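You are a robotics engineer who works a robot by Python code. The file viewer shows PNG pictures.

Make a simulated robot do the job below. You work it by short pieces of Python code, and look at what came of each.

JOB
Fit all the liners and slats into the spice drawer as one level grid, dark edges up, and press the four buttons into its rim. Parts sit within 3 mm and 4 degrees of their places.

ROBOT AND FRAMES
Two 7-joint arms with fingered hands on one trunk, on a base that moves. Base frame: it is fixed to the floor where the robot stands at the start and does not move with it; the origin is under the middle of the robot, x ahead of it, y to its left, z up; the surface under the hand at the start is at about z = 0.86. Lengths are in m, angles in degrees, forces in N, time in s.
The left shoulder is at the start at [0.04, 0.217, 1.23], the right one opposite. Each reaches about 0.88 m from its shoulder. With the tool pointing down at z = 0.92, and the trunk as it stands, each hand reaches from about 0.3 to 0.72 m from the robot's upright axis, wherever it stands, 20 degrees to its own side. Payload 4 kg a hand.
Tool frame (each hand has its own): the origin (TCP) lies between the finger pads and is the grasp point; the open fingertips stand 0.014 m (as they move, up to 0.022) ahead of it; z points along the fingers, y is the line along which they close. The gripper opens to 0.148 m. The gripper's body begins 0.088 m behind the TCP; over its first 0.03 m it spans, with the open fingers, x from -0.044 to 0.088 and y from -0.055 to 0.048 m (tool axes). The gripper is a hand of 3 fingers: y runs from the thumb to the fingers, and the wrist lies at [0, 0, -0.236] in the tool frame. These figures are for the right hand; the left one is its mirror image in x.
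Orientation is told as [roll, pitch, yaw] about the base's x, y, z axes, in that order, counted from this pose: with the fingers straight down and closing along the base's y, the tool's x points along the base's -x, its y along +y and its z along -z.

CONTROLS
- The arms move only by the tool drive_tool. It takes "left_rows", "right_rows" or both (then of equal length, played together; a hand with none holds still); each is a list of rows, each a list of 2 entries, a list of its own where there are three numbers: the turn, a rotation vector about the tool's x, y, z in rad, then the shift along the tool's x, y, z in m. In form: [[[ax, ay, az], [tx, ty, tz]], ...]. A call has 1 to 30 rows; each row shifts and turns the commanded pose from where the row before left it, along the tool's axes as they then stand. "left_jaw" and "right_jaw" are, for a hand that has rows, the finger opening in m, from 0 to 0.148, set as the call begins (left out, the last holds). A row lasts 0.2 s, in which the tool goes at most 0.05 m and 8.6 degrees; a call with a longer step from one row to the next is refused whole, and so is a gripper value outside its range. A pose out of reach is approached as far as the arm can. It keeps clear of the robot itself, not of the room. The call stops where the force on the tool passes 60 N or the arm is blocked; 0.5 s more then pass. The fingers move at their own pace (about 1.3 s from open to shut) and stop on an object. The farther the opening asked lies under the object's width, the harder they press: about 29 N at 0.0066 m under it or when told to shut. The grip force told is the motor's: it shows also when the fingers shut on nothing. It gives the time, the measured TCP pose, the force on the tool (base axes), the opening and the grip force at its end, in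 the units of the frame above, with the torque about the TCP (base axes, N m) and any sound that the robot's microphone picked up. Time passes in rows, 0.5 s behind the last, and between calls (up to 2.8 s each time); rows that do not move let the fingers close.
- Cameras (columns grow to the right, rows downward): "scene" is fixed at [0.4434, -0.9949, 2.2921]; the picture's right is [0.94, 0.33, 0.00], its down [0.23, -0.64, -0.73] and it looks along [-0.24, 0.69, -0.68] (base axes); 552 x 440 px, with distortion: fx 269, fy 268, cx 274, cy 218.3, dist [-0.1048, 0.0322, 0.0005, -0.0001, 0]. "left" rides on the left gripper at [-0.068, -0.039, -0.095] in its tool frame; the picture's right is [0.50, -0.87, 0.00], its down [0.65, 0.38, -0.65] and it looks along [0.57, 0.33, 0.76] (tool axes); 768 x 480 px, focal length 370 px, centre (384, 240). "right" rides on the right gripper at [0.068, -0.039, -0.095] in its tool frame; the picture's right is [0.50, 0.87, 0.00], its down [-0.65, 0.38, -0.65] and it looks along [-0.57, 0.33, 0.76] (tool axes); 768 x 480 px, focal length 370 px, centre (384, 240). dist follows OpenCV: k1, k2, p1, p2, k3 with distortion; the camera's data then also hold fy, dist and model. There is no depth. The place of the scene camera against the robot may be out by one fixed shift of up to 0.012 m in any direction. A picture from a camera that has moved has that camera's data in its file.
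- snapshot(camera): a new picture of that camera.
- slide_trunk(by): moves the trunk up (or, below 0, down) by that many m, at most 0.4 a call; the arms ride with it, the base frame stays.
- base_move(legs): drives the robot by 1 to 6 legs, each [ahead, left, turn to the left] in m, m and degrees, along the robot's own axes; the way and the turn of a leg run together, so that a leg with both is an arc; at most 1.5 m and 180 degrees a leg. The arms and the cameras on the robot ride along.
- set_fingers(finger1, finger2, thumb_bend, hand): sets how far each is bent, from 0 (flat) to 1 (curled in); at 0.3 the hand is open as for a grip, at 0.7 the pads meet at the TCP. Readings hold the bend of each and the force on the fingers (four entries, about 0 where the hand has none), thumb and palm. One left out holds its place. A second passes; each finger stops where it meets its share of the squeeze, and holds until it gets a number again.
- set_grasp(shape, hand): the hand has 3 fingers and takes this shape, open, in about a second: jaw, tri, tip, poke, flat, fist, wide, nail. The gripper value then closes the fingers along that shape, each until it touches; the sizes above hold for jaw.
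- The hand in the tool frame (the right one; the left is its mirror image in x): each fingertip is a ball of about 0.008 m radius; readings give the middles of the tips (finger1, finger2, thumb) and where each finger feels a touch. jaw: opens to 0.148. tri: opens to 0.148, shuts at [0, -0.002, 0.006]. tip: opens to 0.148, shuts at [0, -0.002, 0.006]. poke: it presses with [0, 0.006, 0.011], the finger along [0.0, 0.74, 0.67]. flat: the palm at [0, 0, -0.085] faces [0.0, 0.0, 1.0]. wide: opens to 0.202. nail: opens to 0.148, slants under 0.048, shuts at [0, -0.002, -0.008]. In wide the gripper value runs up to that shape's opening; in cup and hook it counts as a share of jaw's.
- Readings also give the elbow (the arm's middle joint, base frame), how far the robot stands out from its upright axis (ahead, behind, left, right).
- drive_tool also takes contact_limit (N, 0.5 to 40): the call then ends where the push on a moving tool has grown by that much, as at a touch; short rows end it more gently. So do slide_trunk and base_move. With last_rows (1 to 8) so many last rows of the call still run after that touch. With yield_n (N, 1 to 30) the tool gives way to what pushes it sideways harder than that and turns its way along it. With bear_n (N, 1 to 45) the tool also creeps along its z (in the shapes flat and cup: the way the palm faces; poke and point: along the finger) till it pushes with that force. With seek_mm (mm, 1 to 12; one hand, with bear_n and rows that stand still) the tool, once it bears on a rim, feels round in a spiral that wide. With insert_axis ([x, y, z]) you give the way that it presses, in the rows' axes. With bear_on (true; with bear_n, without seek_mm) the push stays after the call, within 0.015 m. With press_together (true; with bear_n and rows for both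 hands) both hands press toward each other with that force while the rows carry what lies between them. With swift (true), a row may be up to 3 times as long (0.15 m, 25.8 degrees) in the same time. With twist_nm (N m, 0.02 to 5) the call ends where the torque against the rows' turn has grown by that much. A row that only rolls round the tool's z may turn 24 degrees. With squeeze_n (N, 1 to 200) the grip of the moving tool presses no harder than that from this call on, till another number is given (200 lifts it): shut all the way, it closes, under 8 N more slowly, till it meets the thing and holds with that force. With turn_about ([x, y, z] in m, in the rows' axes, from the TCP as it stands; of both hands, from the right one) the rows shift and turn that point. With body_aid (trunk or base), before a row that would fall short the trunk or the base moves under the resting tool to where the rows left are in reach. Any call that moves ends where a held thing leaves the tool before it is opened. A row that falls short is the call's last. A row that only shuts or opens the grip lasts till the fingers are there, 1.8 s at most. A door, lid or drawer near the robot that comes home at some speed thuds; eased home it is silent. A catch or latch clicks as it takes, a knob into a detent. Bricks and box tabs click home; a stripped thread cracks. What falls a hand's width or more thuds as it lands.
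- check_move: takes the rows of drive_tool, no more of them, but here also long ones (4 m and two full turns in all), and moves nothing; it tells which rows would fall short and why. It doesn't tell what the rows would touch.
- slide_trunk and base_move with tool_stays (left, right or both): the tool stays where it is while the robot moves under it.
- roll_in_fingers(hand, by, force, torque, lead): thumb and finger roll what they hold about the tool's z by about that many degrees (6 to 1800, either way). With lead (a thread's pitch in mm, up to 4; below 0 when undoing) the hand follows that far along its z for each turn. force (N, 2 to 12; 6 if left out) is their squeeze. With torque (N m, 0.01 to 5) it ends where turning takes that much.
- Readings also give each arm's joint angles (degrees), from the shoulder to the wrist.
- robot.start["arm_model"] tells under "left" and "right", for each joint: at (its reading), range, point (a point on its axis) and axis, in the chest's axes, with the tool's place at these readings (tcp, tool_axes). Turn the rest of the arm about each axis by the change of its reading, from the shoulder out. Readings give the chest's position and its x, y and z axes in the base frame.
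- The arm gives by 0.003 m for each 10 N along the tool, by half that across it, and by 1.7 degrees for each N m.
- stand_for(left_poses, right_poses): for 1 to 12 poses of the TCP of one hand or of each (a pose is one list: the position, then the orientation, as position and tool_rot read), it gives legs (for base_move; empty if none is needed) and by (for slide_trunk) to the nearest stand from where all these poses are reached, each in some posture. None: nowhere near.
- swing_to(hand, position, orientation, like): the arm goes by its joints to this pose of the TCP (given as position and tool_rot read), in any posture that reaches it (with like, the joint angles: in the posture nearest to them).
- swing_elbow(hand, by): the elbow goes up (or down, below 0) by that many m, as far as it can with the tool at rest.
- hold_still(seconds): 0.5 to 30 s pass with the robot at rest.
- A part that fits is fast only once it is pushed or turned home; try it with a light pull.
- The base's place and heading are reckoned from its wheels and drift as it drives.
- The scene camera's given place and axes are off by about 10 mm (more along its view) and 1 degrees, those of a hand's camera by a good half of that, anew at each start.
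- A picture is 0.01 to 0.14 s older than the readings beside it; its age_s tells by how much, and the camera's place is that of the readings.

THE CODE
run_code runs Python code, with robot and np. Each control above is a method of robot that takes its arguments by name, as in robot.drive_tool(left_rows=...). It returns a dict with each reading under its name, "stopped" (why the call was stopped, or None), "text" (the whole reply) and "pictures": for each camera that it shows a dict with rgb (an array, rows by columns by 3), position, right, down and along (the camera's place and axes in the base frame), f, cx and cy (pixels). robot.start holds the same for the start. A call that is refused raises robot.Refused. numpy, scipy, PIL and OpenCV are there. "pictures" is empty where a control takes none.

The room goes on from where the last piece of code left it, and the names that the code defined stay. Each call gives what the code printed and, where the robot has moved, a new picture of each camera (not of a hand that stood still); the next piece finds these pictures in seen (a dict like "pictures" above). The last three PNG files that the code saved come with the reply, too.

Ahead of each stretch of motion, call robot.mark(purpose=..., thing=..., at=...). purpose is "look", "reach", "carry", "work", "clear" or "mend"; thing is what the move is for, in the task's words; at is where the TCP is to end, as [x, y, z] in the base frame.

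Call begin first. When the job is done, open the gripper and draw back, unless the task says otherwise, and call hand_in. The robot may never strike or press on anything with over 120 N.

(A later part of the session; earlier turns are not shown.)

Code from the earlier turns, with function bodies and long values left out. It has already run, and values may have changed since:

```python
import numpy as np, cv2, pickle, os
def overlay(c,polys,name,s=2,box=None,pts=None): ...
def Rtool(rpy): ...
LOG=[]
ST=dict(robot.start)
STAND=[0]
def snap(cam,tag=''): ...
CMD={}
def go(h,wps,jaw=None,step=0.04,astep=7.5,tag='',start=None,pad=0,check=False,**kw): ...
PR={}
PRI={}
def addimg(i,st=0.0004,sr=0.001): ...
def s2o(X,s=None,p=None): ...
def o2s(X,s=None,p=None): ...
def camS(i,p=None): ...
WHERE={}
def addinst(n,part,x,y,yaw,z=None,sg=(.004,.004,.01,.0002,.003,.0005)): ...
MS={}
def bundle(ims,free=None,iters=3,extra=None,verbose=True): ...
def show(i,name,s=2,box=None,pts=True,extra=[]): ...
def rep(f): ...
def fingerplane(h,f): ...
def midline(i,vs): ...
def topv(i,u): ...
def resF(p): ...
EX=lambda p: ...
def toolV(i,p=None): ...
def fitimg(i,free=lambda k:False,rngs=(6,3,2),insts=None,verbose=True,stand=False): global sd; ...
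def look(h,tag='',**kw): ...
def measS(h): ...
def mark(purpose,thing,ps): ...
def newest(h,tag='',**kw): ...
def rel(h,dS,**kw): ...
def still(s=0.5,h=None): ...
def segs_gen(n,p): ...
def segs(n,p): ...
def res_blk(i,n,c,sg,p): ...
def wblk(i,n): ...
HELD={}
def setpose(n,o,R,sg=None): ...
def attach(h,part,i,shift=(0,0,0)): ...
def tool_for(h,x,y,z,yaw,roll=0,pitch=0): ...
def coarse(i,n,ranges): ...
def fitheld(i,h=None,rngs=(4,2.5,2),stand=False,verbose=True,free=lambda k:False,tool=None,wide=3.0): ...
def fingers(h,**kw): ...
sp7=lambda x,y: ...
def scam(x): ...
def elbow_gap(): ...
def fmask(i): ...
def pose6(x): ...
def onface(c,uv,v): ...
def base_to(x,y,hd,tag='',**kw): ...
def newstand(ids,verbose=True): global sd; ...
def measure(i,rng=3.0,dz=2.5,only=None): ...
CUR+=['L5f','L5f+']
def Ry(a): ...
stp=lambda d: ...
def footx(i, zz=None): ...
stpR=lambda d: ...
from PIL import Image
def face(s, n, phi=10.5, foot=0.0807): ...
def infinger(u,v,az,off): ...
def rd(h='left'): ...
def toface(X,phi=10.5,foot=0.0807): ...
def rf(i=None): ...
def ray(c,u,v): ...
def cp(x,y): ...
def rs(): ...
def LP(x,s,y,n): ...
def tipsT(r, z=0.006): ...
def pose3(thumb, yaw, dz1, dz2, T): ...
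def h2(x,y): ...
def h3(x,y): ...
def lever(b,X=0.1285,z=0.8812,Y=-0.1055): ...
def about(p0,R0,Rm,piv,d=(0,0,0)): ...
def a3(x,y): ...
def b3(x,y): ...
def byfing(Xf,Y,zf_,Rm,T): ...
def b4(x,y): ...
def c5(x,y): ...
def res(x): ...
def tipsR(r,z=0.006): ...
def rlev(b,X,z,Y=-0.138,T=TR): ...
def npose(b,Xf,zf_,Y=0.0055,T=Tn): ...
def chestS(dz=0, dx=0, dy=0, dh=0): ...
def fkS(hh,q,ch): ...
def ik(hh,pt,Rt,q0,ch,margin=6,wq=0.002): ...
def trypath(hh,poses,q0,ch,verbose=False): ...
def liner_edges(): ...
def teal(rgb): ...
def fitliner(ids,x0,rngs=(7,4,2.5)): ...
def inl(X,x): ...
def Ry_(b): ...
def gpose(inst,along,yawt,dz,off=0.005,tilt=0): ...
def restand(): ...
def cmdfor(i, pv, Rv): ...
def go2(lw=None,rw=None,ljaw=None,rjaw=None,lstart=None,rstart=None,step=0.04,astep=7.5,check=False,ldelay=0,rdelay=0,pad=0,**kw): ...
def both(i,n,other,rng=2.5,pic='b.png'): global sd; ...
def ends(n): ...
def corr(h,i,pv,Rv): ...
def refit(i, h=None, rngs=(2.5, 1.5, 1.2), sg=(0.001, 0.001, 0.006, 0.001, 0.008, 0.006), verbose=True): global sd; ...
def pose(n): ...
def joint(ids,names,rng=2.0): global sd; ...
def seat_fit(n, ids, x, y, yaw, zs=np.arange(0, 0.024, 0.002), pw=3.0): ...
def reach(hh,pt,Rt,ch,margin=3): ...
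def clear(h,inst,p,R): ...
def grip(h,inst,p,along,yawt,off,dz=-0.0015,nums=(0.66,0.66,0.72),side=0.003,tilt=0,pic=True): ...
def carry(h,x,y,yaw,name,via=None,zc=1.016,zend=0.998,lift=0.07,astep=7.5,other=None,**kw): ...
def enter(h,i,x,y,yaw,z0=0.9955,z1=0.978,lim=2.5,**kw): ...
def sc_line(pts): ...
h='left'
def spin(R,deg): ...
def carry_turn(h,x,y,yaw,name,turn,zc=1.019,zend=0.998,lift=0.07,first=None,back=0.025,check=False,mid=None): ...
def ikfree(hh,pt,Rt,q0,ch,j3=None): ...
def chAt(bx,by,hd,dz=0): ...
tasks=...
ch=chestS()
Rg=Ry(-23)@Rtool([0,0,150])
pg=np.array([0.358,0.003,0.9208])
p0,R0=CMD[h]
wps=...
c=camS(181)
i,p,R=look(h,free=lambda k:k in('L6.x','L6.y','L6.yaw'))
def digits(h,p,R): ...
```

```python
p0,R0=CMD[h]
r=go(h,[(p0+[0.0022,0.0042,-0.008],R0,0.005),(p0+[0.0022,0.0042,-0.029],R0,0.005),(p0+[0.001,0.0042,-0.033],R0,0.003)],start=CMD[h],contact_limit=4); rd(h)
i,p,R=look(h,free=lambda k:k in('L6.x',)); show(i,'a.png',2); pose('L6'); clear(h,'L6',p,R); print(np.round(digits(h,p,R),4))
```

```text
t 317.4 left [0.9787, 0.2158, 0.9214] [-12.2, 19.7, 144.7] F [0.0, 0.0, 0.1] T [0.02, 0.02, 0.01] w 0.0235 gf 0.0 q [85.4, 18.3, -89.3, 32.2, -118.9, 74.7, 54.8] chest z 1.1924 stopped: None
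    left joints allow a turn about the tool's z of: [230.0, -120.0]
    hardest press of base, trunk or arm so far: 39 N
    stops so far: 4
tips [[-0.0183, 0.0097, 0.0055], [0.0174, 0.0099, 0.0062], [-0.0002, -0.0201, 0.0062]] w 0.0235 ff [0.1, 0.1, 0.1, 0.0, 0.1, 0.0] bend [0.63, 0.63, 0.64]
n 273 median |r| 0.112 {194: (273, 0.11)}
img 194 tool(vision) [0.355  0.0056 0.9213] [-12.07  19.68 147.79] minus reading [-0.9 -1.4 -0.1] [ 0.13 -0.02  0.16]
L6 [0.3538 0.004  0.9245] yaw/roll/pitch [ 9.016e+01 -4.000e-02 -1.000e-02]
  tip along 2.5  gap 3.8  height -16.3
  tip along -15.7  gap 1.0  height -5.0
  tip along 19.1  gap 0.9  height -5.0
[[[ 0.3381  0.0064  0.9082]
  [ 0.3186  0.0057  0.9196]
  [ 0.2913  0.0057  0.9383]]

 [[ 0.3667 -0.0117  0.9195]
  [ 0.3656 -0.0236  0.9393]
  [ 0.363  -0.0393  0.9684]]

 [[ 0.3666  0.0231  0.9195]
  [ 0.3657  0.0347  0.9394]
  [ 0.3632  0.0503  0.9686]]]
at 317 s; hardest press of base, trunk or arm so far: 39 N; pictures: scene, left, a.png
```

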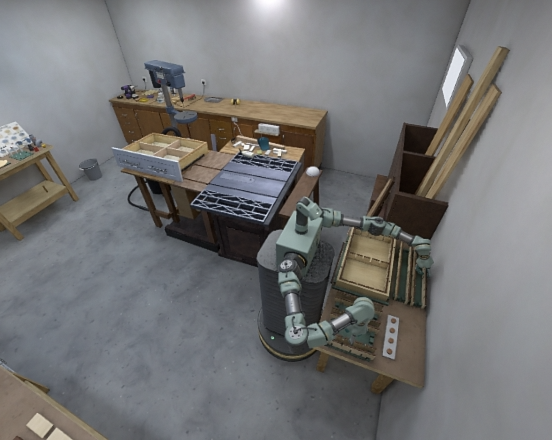

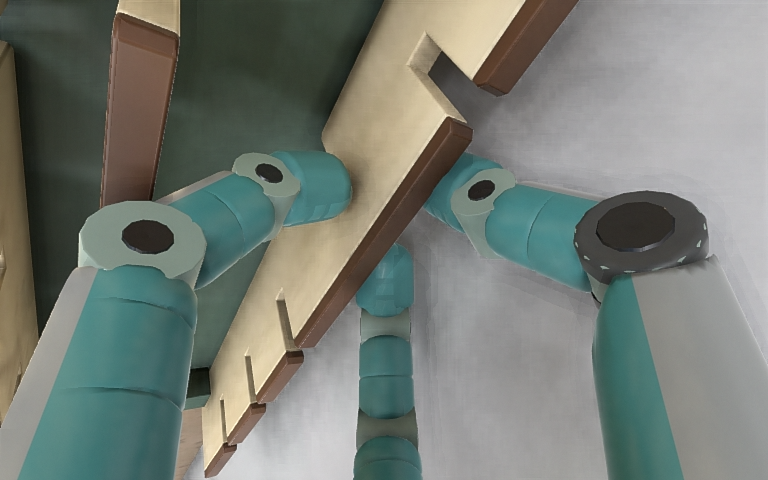

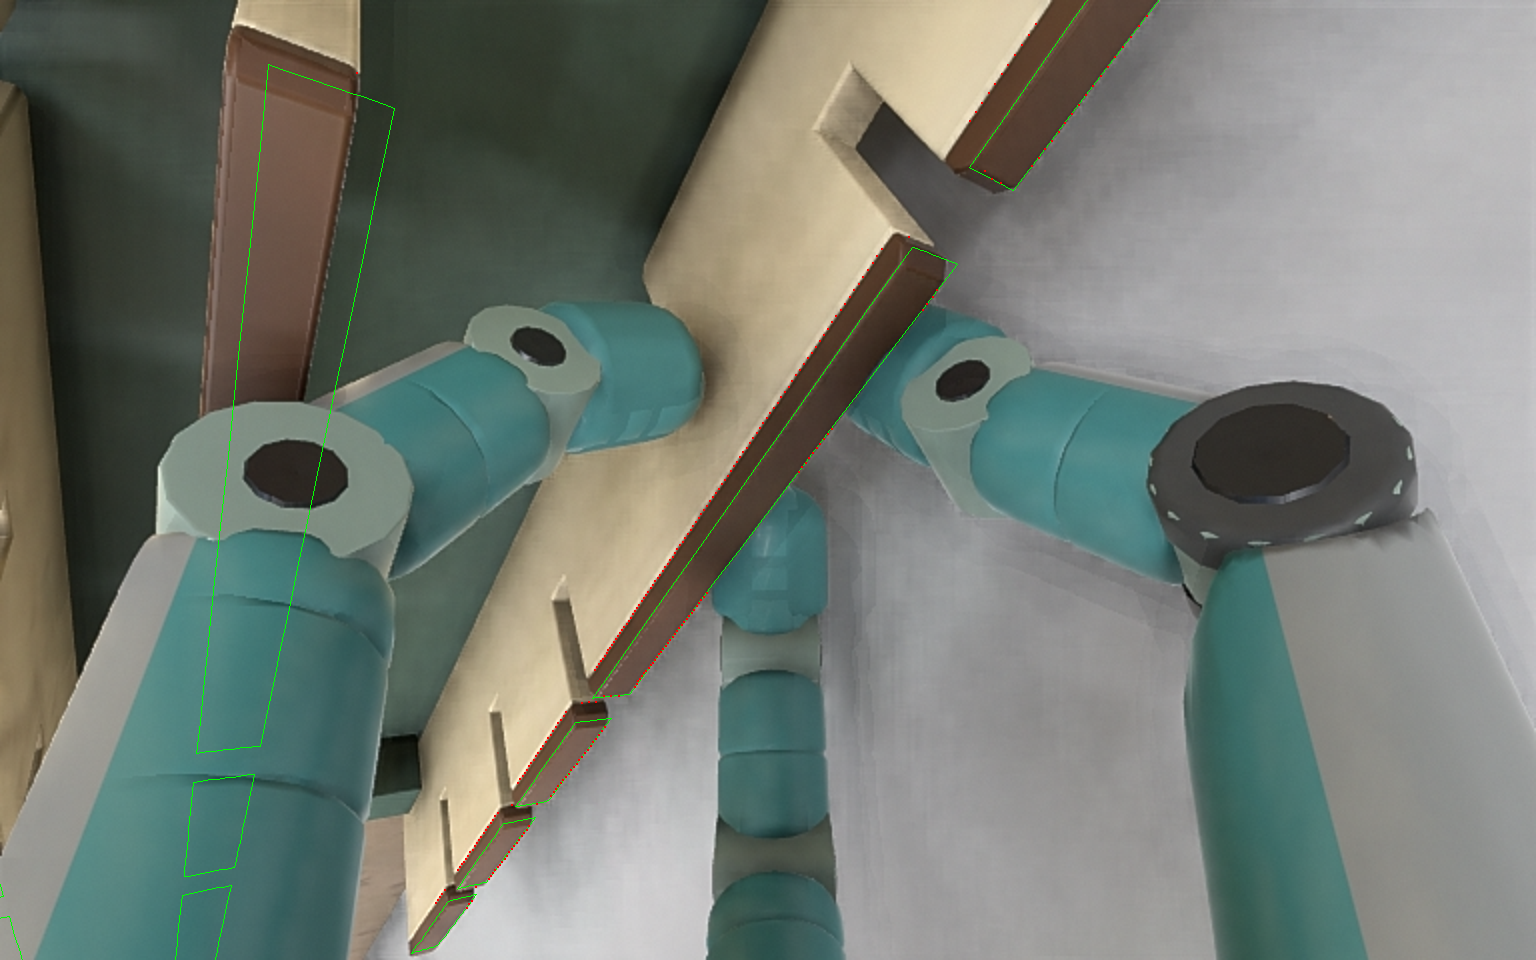

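```python
PR['L6.x']=0.356
r=fingers(h,finger1=0.745,finger2=0.66,thumb_bend=0.66)
e=snap(h); i=e['id']; addimg(i,0.0007,0.0014)
def nudge(i,dv):
    # start the picture's camera correction from a known world offset
    R_=camS(i); Rm=np.stack([R_['right'],R_['down'],R_['along']],1); t=Rm.T@np.array(dv)
    for a,v in zip('xyz',t): PR[f'i{i}_t{a}']=PRI[f'i{i}_t{a}']=float(v)
nudge(i,[0.0012,-0.001,0]); p,R=fitimg(i,insts=[c for c in CUR if c!='L6'],rngs=(14,8,3,2))
print(np.round(digits(h,p,R)[:,0],4))
attach(h,'L6',i,shift=(0.001,0,0)); n=fitheld(i,wide=1.5); show(i,'a.png',2)
```

```text
t 318.5 left [0.9764, 0.2169, 0.9202] [-12.1, 19.4, 144.7] F [-2.5, 0.5, -0.6] T [-0.02, 0.18, -0.11] w 0.0091 gf 12.0 q [85.3, 18.3, -89.4, 32.0, -118.9, 74.9, 54.4] chest z 1.1924 stopped: None
    hardest press of base, trunk or arm so far: 39 N
    stops so far: 4
   tips [[-0.0112, 0.0083, 0.006], [0.0134, 0.008, 0.0052], [0.0001, -0.0141, 0.0053]] ff [13.4, 3.0, 0.0, 0.0, 7.7, 0.1] bend [0.67, 0.66, 0.66] [[-0.0066, 0.005, 0.0076], [0.0081, 0.0115, 0.0026], [-0.0049, -0.0148, -0.0017]]
n 55 median |r| 0.086 {195: (55, 0.09)}
img 195 tool(vision) [0.3543 0.0063 0.9205] [-12.09  19.43 147.7 ] minus reading [ 0.7 -1.7  0.3] [0.01 0.03 0.08]
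[[ 0.3438  0.0048  0.9096]
 [ 0.3633 -0.0074  0.9186]
 [ 0.363   0.0184  0.9185]]
  coarse 0.33 (array([-1.25,  0.1 ]), 0.001) 0.51 [0.2 0.6] [ 0.0004 -0.002  -0.002 ]
n 427 median |r| 0.109 {195: (427, 0.11)}
img 195 tool(vision) [0.3543 0.0063 0.9205] [-12.08  19.43 147.7 ] minus reading [ 0.7 -1.7  0.3] [0.02 0.03 0.07]
  held L6h195 at [0.353  0.0022 0.9243] yaw/roll/pitch [89.92 -3.44  0.13] sd [0.14, 0.14, 0.27, 0.08, 0.13, 0.1] in tool [ 0.0023  0.0033 -0.004 ] n [246, 126]
at 319 s; hardest press of base, trunk or arm so far: 39 N; pictures: scene, left, a.png
```

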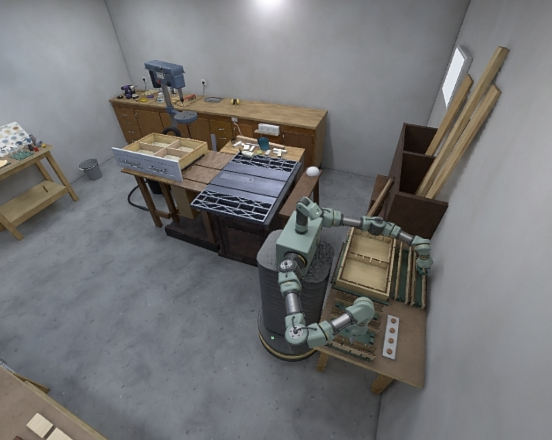

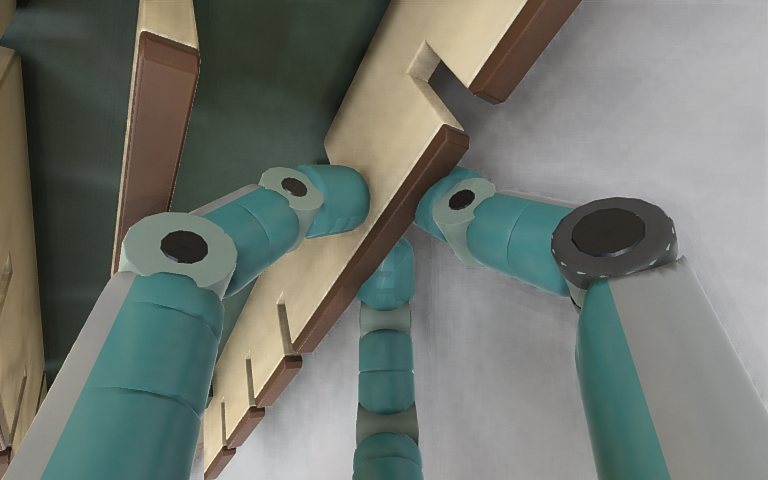

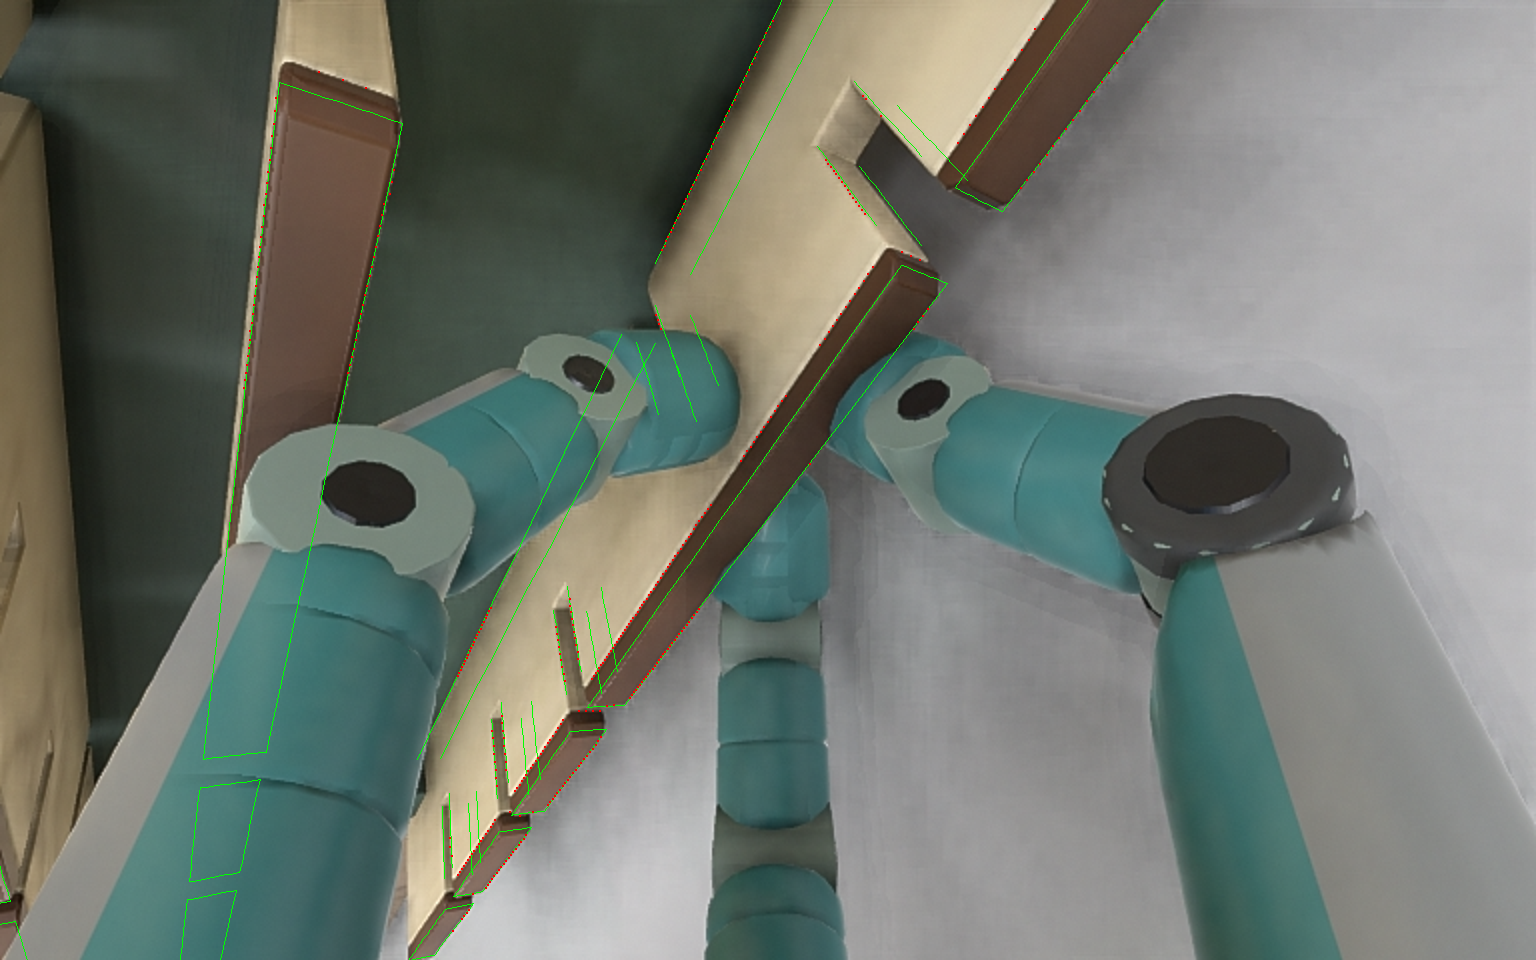

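```python
p0,R0=CMD[h]
mark('carry','long slat',[0.016,0.003,0.95])
r=go(h,[(p0+[-0.002,0,0.006],R0,0.003),(p0+[-0.005,0,0.022],R0,0.006),(p0+[-0.022,0,0.05],R0,0.012),(p0+[-0.04,0,0.088],R0,0.016)],start=CMD[h]); rd(h)
e=snap(h); i=e['id']; p,R=fitimg(i,rngs=(10,5,3,2)); print(np.round(digits(h,p,R)[:,0],4)); show(i,'a.png',2)
```

```text
t 321.4 left [0.9472, 0.2163, 0.9906] [-12.5, 19.8, 144.6] F [-0.4, -1.1, -0.4] T [0.02, -0.02, -0.03] w 0.002 gf 0.0 q [92.6, 28.0, -92.2, 54.2, -122.4, 82.6, 64.3] chest z 1.1924 stopped: stopped in row 12 (left hand): the held thing left the tool; the commanded pose is now the measured one
    left joints allow a turn about the tool's z of: [240.0, -120.0]
    hardest press of base, trunk or arm so far: 39 N
    stops so far: 4
    stopped in row 12 (left hand): the held thing left the tool; the commanded pose is now the measured one
tips [[0.0037, -0.0025, -0.0037], [0.0135, 0.0082, 0.0057], [-0.0004, -0.0167, 0.0054]] w 0.002 ff [0.0, 0.1, 0.1, 0.1, 0.0, 0.0] bend [0.77, 0.66, 0.66]
n 254 median |r| 0.423 {196: (254, 0.41)}
img 196 tool(vision) [0.3245 0.0058 0.9904] [-12.42  19.88 147.51] minus reading [ 0.1 -0.  -0.2] [ 0.08  0.08 -0.02]
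[[ 0.3272  0.0061  0.9956]
 [ 0.3337 -0.008   0.9881]
 [ 0.3341  0.0205  0.9887]]
at 321 s; hardest press of base, trunk or arm so far: 39 N; pictures: scene, left, a.png
```

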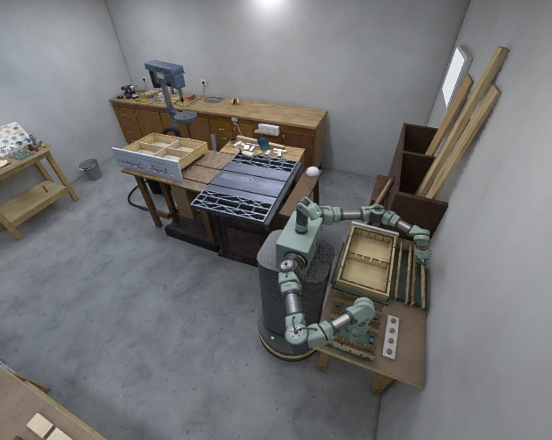

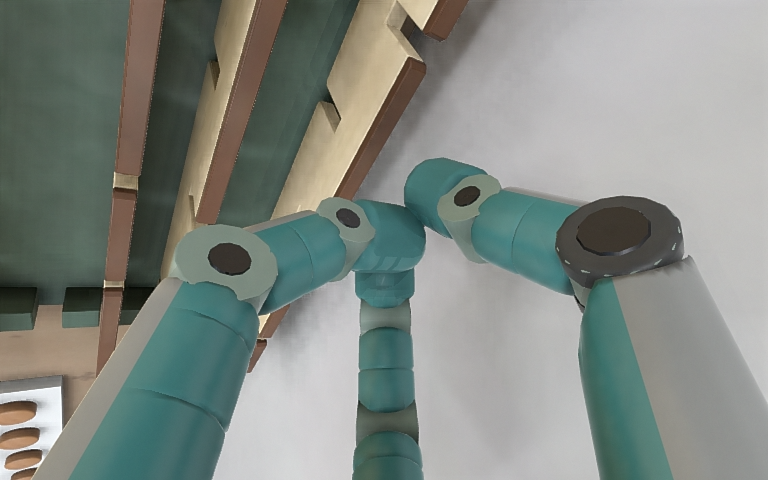

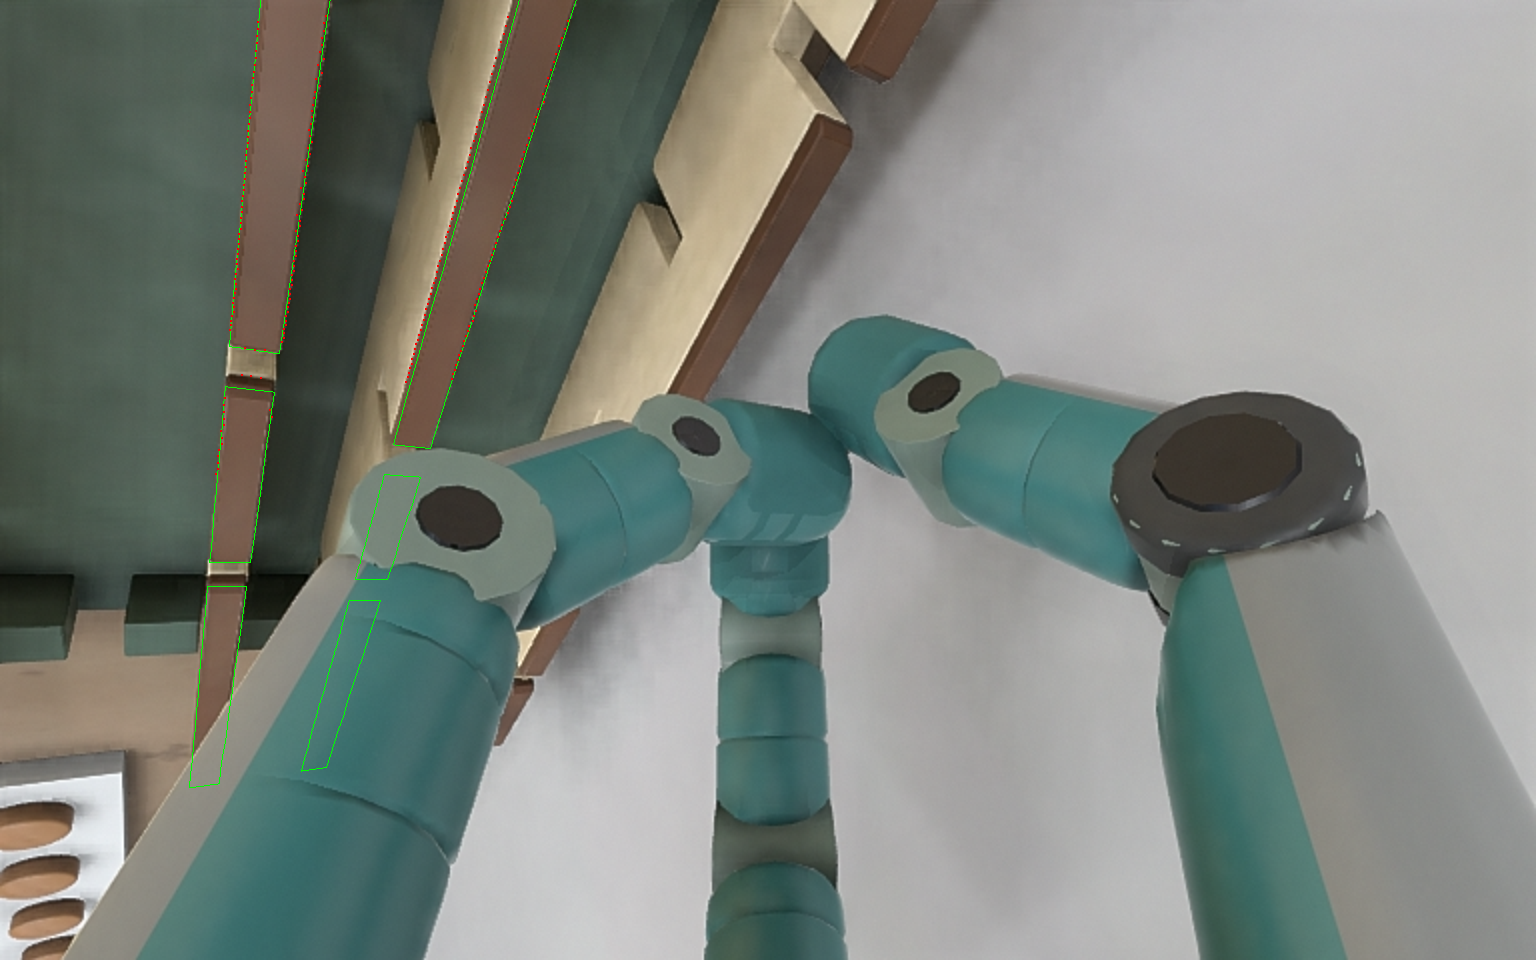

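```python
HELD[h]=None; CUR.append('L6'); CMD[h]=toolV(i)
addinst('L6','L6',0.355,0.003,90,z=0.9246,sg=(.003,.004,.01,.002,.05,.01))
p,R=fitimg(i,free=lambda k:k.startswith('L6.'),rngs=(10,5,3,2))
p,R=fitimg(i,free=lambda k:k.startswith('L6.'),rngs=(5,3,2),insts=CUR+['L6+']); pose('L6'); show(i,'a.png',2); print(ST['text'])
```

```text
n 383 median |r| 0.290 {196: (383, 0.29)}
img 196 tool(vision) [0.3245 0.0058 0.9904] [-12.41  19.87 147.5 ] minus reading [ 0.1 -0.1 -0.2] [ 0.09  0.07 -0.02]
n 411 median |r| 0.304 {196: (411, 0.3)}
img 196 tool(vision) [0.3245 0.0058 0.9904] [-12.41  19.87 147.5 ] minus reading [ 0.1 -0.1 -0.2] [ 0.09  0.07 -0.02]
L6 [3.497e-01 3.000e-04 9.297e-01] yaw/roll/pitch [91.03 -2.02 -0.56]
time_s: 321.4
left_position: [0.9472, 0.2163, 0.9906]
left_tool_rot: [-12.5, 19.8, 144.6]
left_force: [-0.4, -1.1, -0.4]
left_torque: [0.02, -0.02, -0.03]
left_grip_width: 0.002
left_gripper_force: 0.0
left_shape: fingers
left_bend: [0.77, 0.66, 0.66]
left_finger forces: [0.0, 0.1, 0.1, 0.1, 0.0, 0.0]
left_fingertips: [[0.0037, -0.0025, -0.0037], [0.0135, 0.0082, 0.0057], [-0.0004, -0.0167, 0.0054]]
left_joint angles: [92.6, 28.0, -92.2, 54.2, -122.4, 82.6, 64.3]
left_elbow: [0.5917, 0.3319, 1.2088]
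right_position: [0.5841, -0.3881, 1.0688]
right_tool_rot: [0.4, 0.0, -2.7]
right_force: [0.3, -0.5, -0.5]
right_torque: [0.0, -0.03, -0.02]
right_grip_width: 0.0374
right_gripper_force: 0.1
right_shape: jaw
right_bend: [0.6, 0.6, 0.6]
right_finger forces: [0.0, 0.1, 0.0, 0.0, 0.0, 0.0]
right_fingertips: [[0.0231, 0.0139, 0.005], [-0.022, 0.0127, 0.0064], [0.0001, -0.0263, 0.0064]]
right_joint angles: [112.6, 67.2, -96.2, 114.5, -118.8, 123.4, 94.9]
right_elbow: [0.3636, -0.5613, 1.2538]
left joints allow a turn about the tool's z of: [240.0, -120.0]
trunk travel left (down, up): [-0.363, 0.143]
robot x, y, heading: [0.1969, -0.0067, -3.1]
stands out: [0.763, 0.276, 0.426, 0.612]
chest position: [0.203, -0.0096, 1.1924]
chest axes: [[0.9985, -0.0544, -0.0052], [0.0545, 0.9985, 0.0009], [0.0052, -0.0012, 1.0]]
hardest press of base, trunk or arm so far: 39 N
stops so far: 4
stopped in row 12 (left hand): the held thing left the tool; the commanded pose is now the measured one
at 321 s; hardest press of base, trunk or arm so far: 39 N; pictures: a.png
```

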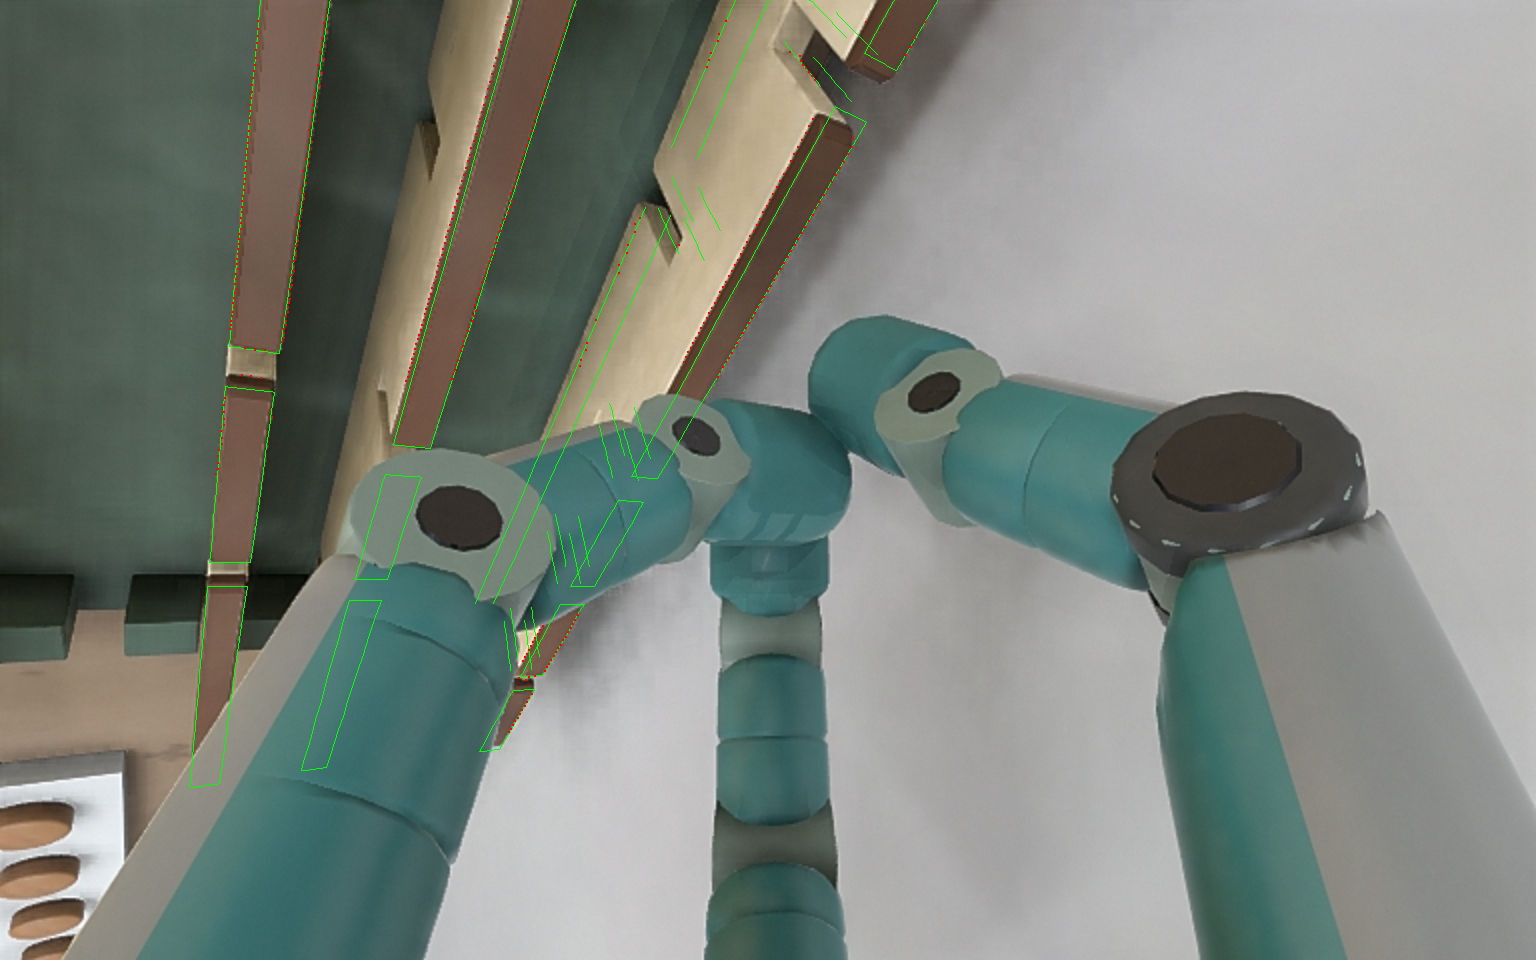

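```python
res=[]
for z in (0.9246,0.930,0.936,0.942):
  for x in (0.344,0.348,0.352,0.356):
    for y in (-0.002,0.003):
      for yw in (90,91):
        addinst('L6','L6',x,y,yw,z=z,sg=(.003,.004,.01,.003,.05,.01))
        for rng,ins in ((6,CUR),(3,CUR),(5,CUR+['L6+']),(2,CUR+['L6+'])):
            WHERE[i]=list(ins); M=measure(i,rng,only=['L6','L6+']); 
            if not M: break
            keep=MS[i]; MS[i]=M; bundle([i],free=lambda k:k.startswith('L6.'),verbose=False,iters=2); MS[i]=keep
        if not M: continue
        s=sum((wblk(i,k)[:0].sum() if False else np.exp(-( (lambda: (MS.__setitem__(i,M),res_blk(i,k,camS(i),segs(k,PR),PR))[1])() )**2/0.5).sum()) for k in M); MS[i]=keep
        res.append((round(s,1),[round(PR['L6.'+a],4) for a in('x','y','yaw','dz','roll','pitch')]))
res.sort(reverse=True)
for q in res[:6]: print(q)
for a,v in zip(('x','y','yaw','dz','roll','pitch'),res[0][1]): PR['L6.'+a]=PRI['L6.'+a]=v
p,R=fitimg(i,free=lambda k:k.startswith('L6.'),rngs=(2,),insts=CUR+['L6+']); pose('L6'); show(i,'a.png',3,box=(150,0,520,400))
```

```text
(np.float64(196.1), [0.3463, -0.0017, 1.6101, 0.0095, -0.0039, -0.0384])
(np.float64(195.7), [0.3464, -0.0017, 1.6111, 0.0093, -0.0028, -0.0398])
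(np.float64(176.1), [0.3462, -0.0017, 1.5999, 0.0096, -0.0084, -0.0245])
(np.float64(173.7), [0.3478, -0.0021, 1.6045, 0.0074, 0.006, -0.0307])
(np.float64(165.7), [0.3463, -0.0015, 1.5938, 0.0095, -0.0086, -0.0164])
(np.float64(156.1), [0.3474, -0.0021, 1.6058, 0.0077, -0.0521, -0.0334])
n 473 median |r| 0.162 {196: (473, 0.16)}
img 196 tool(vision) [0.3245 0.0058 0.9904] [-12.42  19.88 147.51] minus reading [ 0.1 -0.  -0.2] [ 0.08  0.08 -0.02]
L6 [ 0.3458 -0.0015  0.935 ] yaw/roll/pitch [92.51 -0.39 -2.56]
at 321 s; hardest press of base, trunk or arm so far: 39 N; pictures: a.png
```

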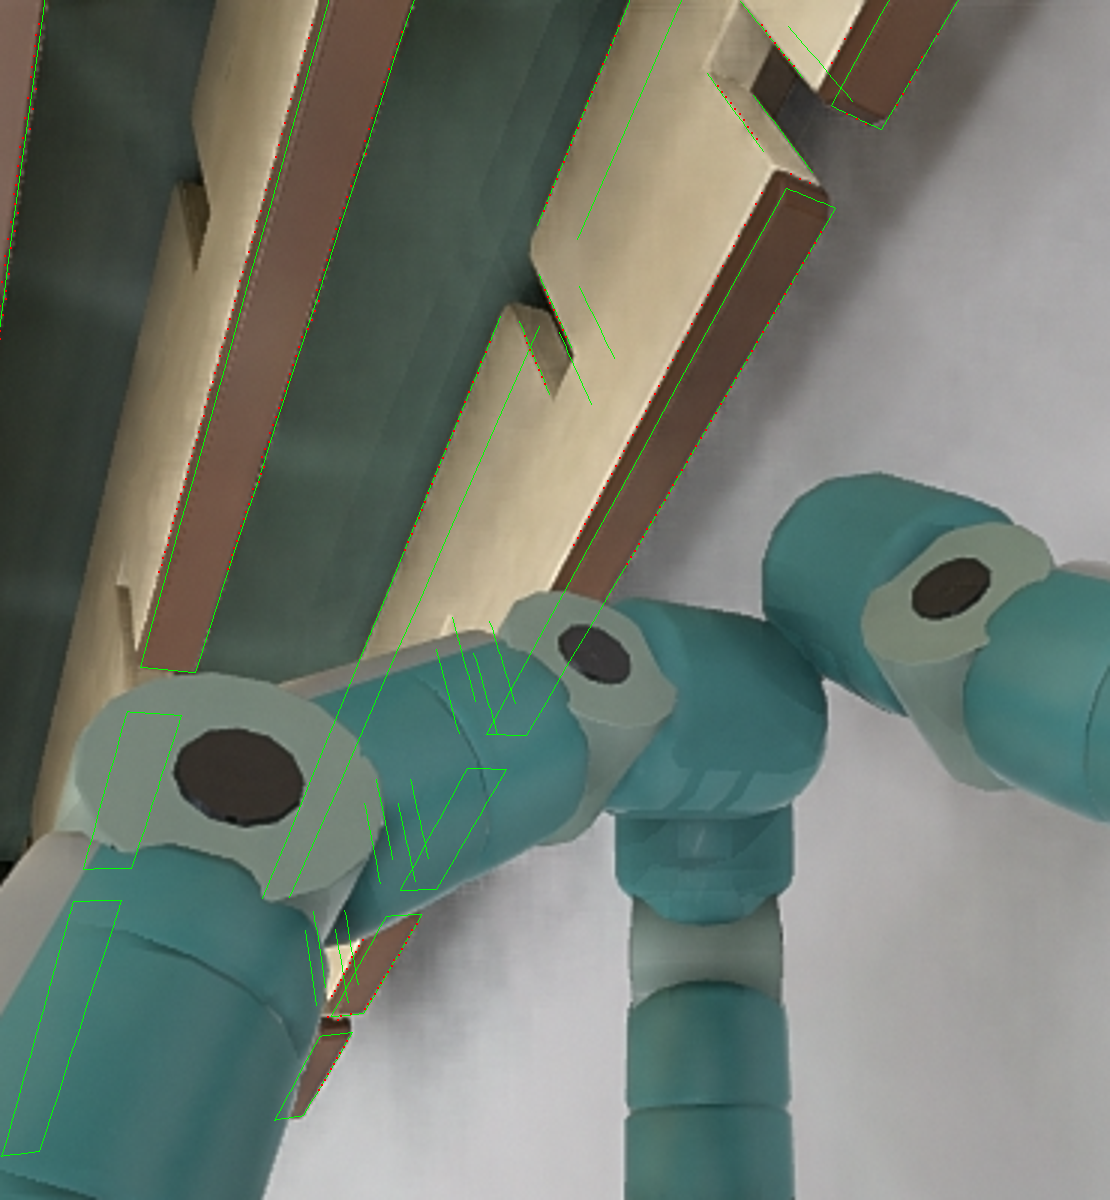

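```python
ch=chestS(); print(ch[0])
tasks=[('L6',(0.349,0.0,0.93),-87.5,12,-165),('L6up',(0.34,0.0,1.02),-87.5,12,-165),('L6put',(0.018,0,0.95),-90,10,-80),('L6putHi',(0.018,0,1.01),-90,10,-80),('L4',(0.29,0,0.925),90,0,10),('S2',(0,-0.57,0.925),0,0,-20),('S2up',(0,-0.57,1.01),0,0,-20),('pL1',(0,-0.176,0.95),0,0,20),('pL7',(0,0.168,0.95),0,0,-80)]
for bx,hd,by in ((-0.447,-30,-0.19),(-0.447,-30,-0.16),(-0.447,-33,-0.18),(-0.447,-36,-0.19),(-0.447,-36,-0.17),(-0.447,-40,-0.19)):
    ch=chAt(bx,by,hd); print('hd',hd,'by',by,'shoulder',np.round(fkS('left',ST['left_joint angles'],ch)[2][1],3))
    out=[]
    for nm,pt,yw,b,j7 in tasks:
        q,e=ikfree('left',np.array(pt),Ry(-b)@Rtool([0,0,yw]),[105,40,-100,90,-100,85,j7],ch,-100)
        el=fkS('left',q,ch)[2][3]; gap=np.hypot(max(0.06-el[0],0),max(0.33-el[1],0))
        out.append(f"{nm}:{'!'+str(e) if e>0.5 else ''}({q[1]:.0f},{q[3]:.0f},{q[4]:.0f},{q[6]:.0f};{gap:.2f})")
    print('   ',' '.join(out))
```

```text
[-0.40727328 -0.25771743  1.1924    ]
hd -30 by -0.19 shoulder [-0.304 -0.025  1.193]
    L6:(54,52,-114,-174;0.23) L6up:(56,55,-121,-178;0.22) L6put:(89,141,-135,-130;0.16) L6putHi:(88,140,-130,-138;0.16) L4:(56,57,-115,-1;0.22) S2:(-14,40,-113,-38;0.64) S2up:(-14,39,-110,-42;0.64) pL1:(54,129,-121,-17;0.23) pL7:(113,125,-132,-87;0.29)
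hd -30 by -0.16 shoulder [-0.304  0.005  1.193]
    L6:(52,52,-115,-171;0.22) L6up:(53,56,-121,-175;0.21) L6put:(82,141,-135,-124;0.13) L6putHi:(82,141,-129,-130;0.13) L4:(54,57,-115,2;0.21) S2:!3.6(-27,11,-114,-54;0.68) S2up:!4.4(-27,11,-113,-59;0.68) pL1:(49,126,-120,-14;0.23) pL7:(109,128,-130,-79;0.27)
hd -33 by -0.18 shoulder [-0.296 -0.022  1.193]
    L6:(59,56,-116,-172;0.22) L6up:(60,59,-122,-176;0.21) L6put:(92,143,-136,-129;0.15) L6putHi:(91,142,-131,-137;0.15) L4:(61,61,-116,2;0.21) S2:(-11,42,-113,-36;0.64) S2up:(-11,41,-110,-41;0.64) pL1:(57,130,-122,-15;0.23) pL7:(117,126,-134,-88;0.28)
hd -36 by -0.19 shoulder [-0.288 -0.04   1.193]
    L6:(65,59,-116,-171;0.22) L6up:(66,62,-124,-177;0.21) L6put:!2.0(99,144,-136,-133;0.16) L6putHi:(98,143,-134,-143;0.16) L4:(67,64,-116,2;0.21) S2:(-3,53,-114,-29;0.63) S2up:(-3,52,-110,-33;0.63) pL1:(63,134,-122,-15;0.23) pL7:(123,126,-142,-98;0.29)
hd -36 by -0.17 shoulder [-0.288 -0.02   1.193]
    L6:(63,60,-117,-169;0.21) L6up:(64,63,-124,-175;0.20) L6put:!3.5(94,144,-136,-129;0.14) L6putHi:!0.8(94,144,-132,-137;0.14) L4:(65,64,-116,4;0.20) S2:(-8,43,-113,-34;0.63) S2up:(-8,42,-110,-39;0.63) pL1:(59,132,-122,-13;0.23) pL7:(121,128,-138,-90;0.28)
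hd -40 by -0.19 shoulder [-0.278 -0.052  1.193]
    L6:(72,63,-117,-170;0.21) L6up:(73,66,-126,-177;0.21) L6put:!7.0(106,144,-136,-137;0.17) L6putHi:!4.2(104,144,-137,-150;0.16) L4:(74,67,-117,2;0.20) S2:(4,60,-114,-24;0.63) S2up:(3,59,-110,-29;0.62) pL1:(68,137,-123,-14;0.23) pL7:(131,126,-164,-120;0.29)
at 321 s; hardest press of base, trunk or arm so far: 39 N; pictures: none, as the robot has not moved
```

```python
tasks=[('L6',(0.345,0.0,0.93),152.5,10.5,60),('L6up',(0.335,0.0,1.02),152.5,10.5,60),('L6put',(0.018,0,0.95),150,8,100),('L4',(0.29,0,0.925),90,0,10),('pS1',(-0.082,0,0.95),90,0,60),('pS1t',(-0.082,0,0.95),90,-4,60),('pS4',(0.072,0,0.95),-90,0,-100),('S1',(0,-0.604,0.925),0,0,-20),('S1up',(0,-0.604,1.01),0,0,-20),('S5',(0,-0.46,0.925),180,0,160),('pL1',(0,-0.176,0.95),0,0,20),('pL3',(0,-0.068,0.95),180,0,160),('pL7',(0,0.168,0.95),0,0,-80),('B4',(0.204,-0.36,0.885),60,0,0),('B3',(0.204,-0.42,0.885),60,0,0),('B2',(0.204,-0.48,0.885),60,0,0),('H4',(-0.146,0.14,0.95),60,0,0)]
b=ST['robot x, y, heading']; print(o2s(np.array([b[0],b[1],0.])))
for bx,hd,by in ((-0.447,-22,-0.275),(-0.447,-24,-0.275),(-0.447,-24,-0.29),(-0.447,-26,-0.29)):
    ch=chAt(bx,by,hd); print('hd',hd,'by',by,'shoulder',np.round(fkS('left',ST['left_joint angles'],ch)[2][1],3))
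    out=[]
    for nm,pt,yw,b,j7 in tasks:
        q,e=ikfree('left',np.array(pt),Ry(-b)@Rtool([0,0,yw]),[105,40,-105,90,-100,85,j7],ch,-105)
        out.append(f"{nm}:{'!'+str(e) if e>0.5 else ''}({q[1]:.0f},{q[3]:.0f},{q[4]:.0f},{q[6]:.0f})")
    print('   ',' '.join(out))
```

```text
[-0.41351341 -0.2551327   0.        ]
hd -22 by -0.275 shoulder [-0.329 -0.091  1.193]
    L6:(42,29,-104,45) L6up:(46,36,-112,45) L6put:(90,132,-130,92) L4:(47,40,-109,-16) pS1:!5.2(96,144,-127,33) pS1t:(95,142,-124,33) pS4:(81,113,-122,-159) S1:(-15,50,-106,-34) S1up:(-15,49,-100,-38) S5:(11,92,-111,164) pL1:(58,129,-120,-27) pL3:(77,131,-123,133) pL7:(107,111,-134,-103) B4:(18,54,-109,0) B3:(6,36,-108,-6) B2:!10.9(-10,11,-107,-17) H4:(130,139,-164,-67)
hd -24 by -0.275 shoulder [-0.322 -0.096  1.193]
    L6:(47,35,-105,48) L6up:(50,41,-113,47) L6put:(93,133,-131,92) L4:(51,43,-109,-15) pS1:!7.9(100,144,-127,31) pS1t:(99,143,-125,31) pS4:(84,114,-123,-159) S1:(-12,53,-107,-31) S1up:(-12,53,-101,-36) S5:(14,94,-112,166) pL1:(61,131,-120,-27) pL3:(81,133,-124,133) pL7:(110,112,-136,-106) B4:(21,58,-110,2) B3:(10,42,-108,-3) B2:!6.1(-8,11,-107,-18) H4:(133,139,-164,-68)
hd -24 by -0.29 shoulder [-0.322 -0.111  1.193]
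    L6:(48,32,-104,46) L6up:(50,39,-113,44) L6put:(96,132,-131,88) L4:(52,42,-109,-17) pS1:!4.2(103,144,-129,27) pS1t:(102,142,-126,27) pS4:(86,113,-124,-162) S1:(-8,59,-107,-28) S1up:(-8,59,-100,-33) S5:(16,97,-112,167) pL1:(64,131,-121,-29) pL3:(83,132,-124,130) pL7:(111,110,-138,-109) B4:(24,61,-110,3) B3:(13,47,-108,-1) B2:!0.7(-6,11,-107,-19) H4:(134,136,-164,-72)
hd -26 by -0.29 shoulder [-0.316 -0.115  1.193]
    L6:(52,37,-105,48) L6up:(54,43,-114,46) L6put:(99,133,-132,86) L4:(56,45,-110,-16) pS1:!6.5(107,144,-130,24) pS1t:(105,143,-128,25) pS4:(89,114,-125,-163) S1:(-5,62,-107,-26) S1up:(-6,62,-101,-30) S5:(18,99,-113,168) pL1:(66,133,-121,-29) pL3:(86,133,-125,129) pL7:(115,110,-143,-114) B4:(27,64,-110,5) B3:(17,51,-109,2) B2:(2,27,-107,-9) H4:(137,136,-164,-73)
at 321 s; hardest press of base, trunk or arm so far: 39 N; pictures: none, as the robot has not moved
```

```python
t=s2o(np.array([-0.447,-0.284,0.])); print(t)
mark('mend','long slat',[0.345,0.0,0.93])
r=base_to(t[0],t[1],-25.4,tool_stays='left')
il=snap('left')['id']; ir=snap('right')['id']
Image.fromarray(LOG[ir]['rgb']).save('b.png')
```

```text
[ 0.16198304 -0.0338197   0.        ]
leg [ -0.027  -0.035 -22.3  ] -> [0.1625, -0.0369, -25.8] stopped None elbow gap 0.235
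t 325.4 left [0.9485, 0.2165, 0.9886] [-12.3, 19.7, 144.4] F [-0.2, 0.5, 0.4] T [-0.03, 0.01, -0.04] w 0.002 gf 0.0 q [93.4, 63.2, -92.3, 69.2, -124.7, 84.2, 65.8] chest z 1.1918 stopped: None
    hardest press of base, trunk or arm so far: 39 N
    stops so far: 4
t 325.4 right [0.3746, -0.5327, 1.07] [0.1, 0.0, -25.5] F [-0.2, 0.3, -0.2] T [0.03, -0.01, -0.01] w 0.0374 gf 0.1 q [112.6, 67.1, -96.2, 114.4, -118.8, 123.3, 94.9] chest z 1.1918 stopped: None
    hardest press of base, trunk or arm so far: 39 N
    stops so far: 4
at 325 s; hardest press of base, trunk or arm so far: 39 N; pictures: scene, right, b.png
```

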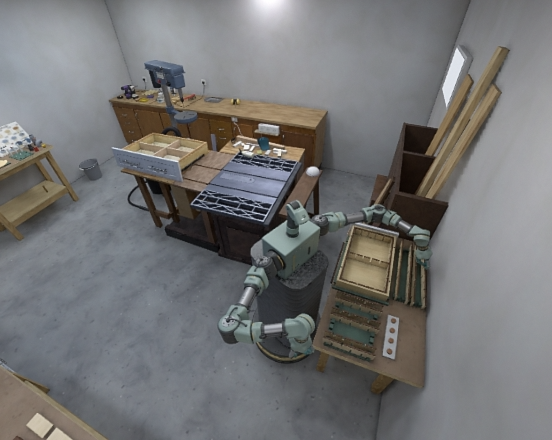

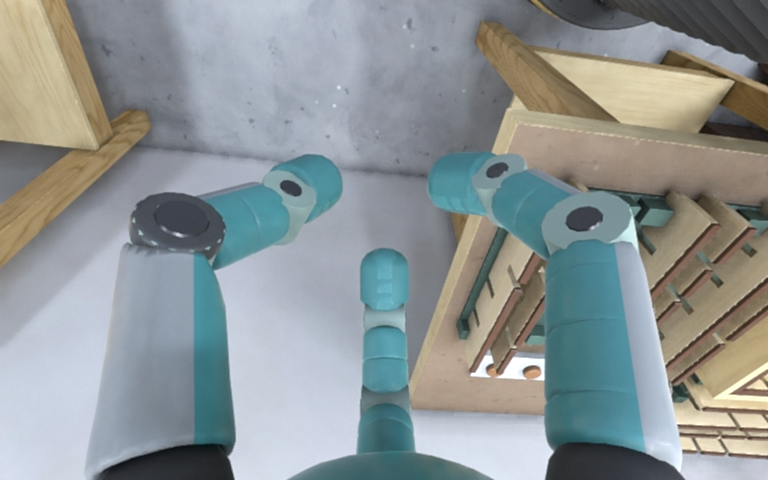

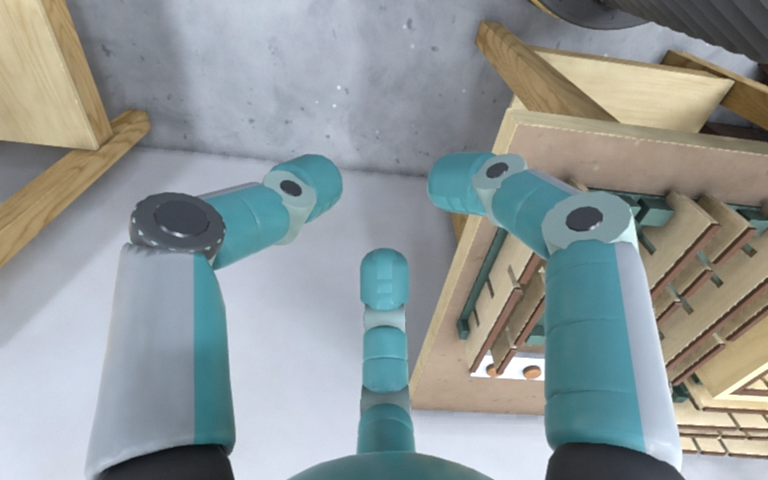

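```python
CUR.remove('L6'); newstand([ir,il]); CUR.append('L6')
b=ST['robot x, y, heading']; print(o2s(np.array([b[0],b[1],0.])),b[2]-np.degrees(PR[f's{STAND[0]}_a']))
for a in ('x','y','yaw','dz','roll','pitch'): PRI['L6.'+a]=PR['L6.'+a]
p,R=fitimg(il,free=lambda k:k.startswith('L6.'),rngs=(3,2),insts=CUR+['L6+']); pose('L6'); show(il,'a.png',2); show(ir,'b.png',2)
CMD['left']=toolV(il); CMD['right']=toolV(ir); print(CMD['right'][0])
```

```text
n 556 median |r| 0.253 {198: (303, 0.18), 197: (253, 0.4)}
s7_x 0.6237(0.0006); s7_y 0.2290(0.0005); s7_a -0.0516(0.0008)
[-0.44684289 -0.28939562  0.        ] -22.841357334705084
n 474 median |r| 0.201 {197: (474, 0.2)}
img 197 tool(vision) [0.3249 0.0037 0.9897] [-12.24  19.68 147.3 ] minus reading [-0.1 -0.5  1.1] [ 0.06 -0.02 -0.06]
L6 [ 0.3458 -0.0012  0.9354] yaw/roll/pitch [92.55 -0.29 -2.71]
[-0.20989089 -0.77272381  1.07131524]
at 325 s; hardest press of base, trunk or arm so far: 39 N; pictures: a.png, b.png
```

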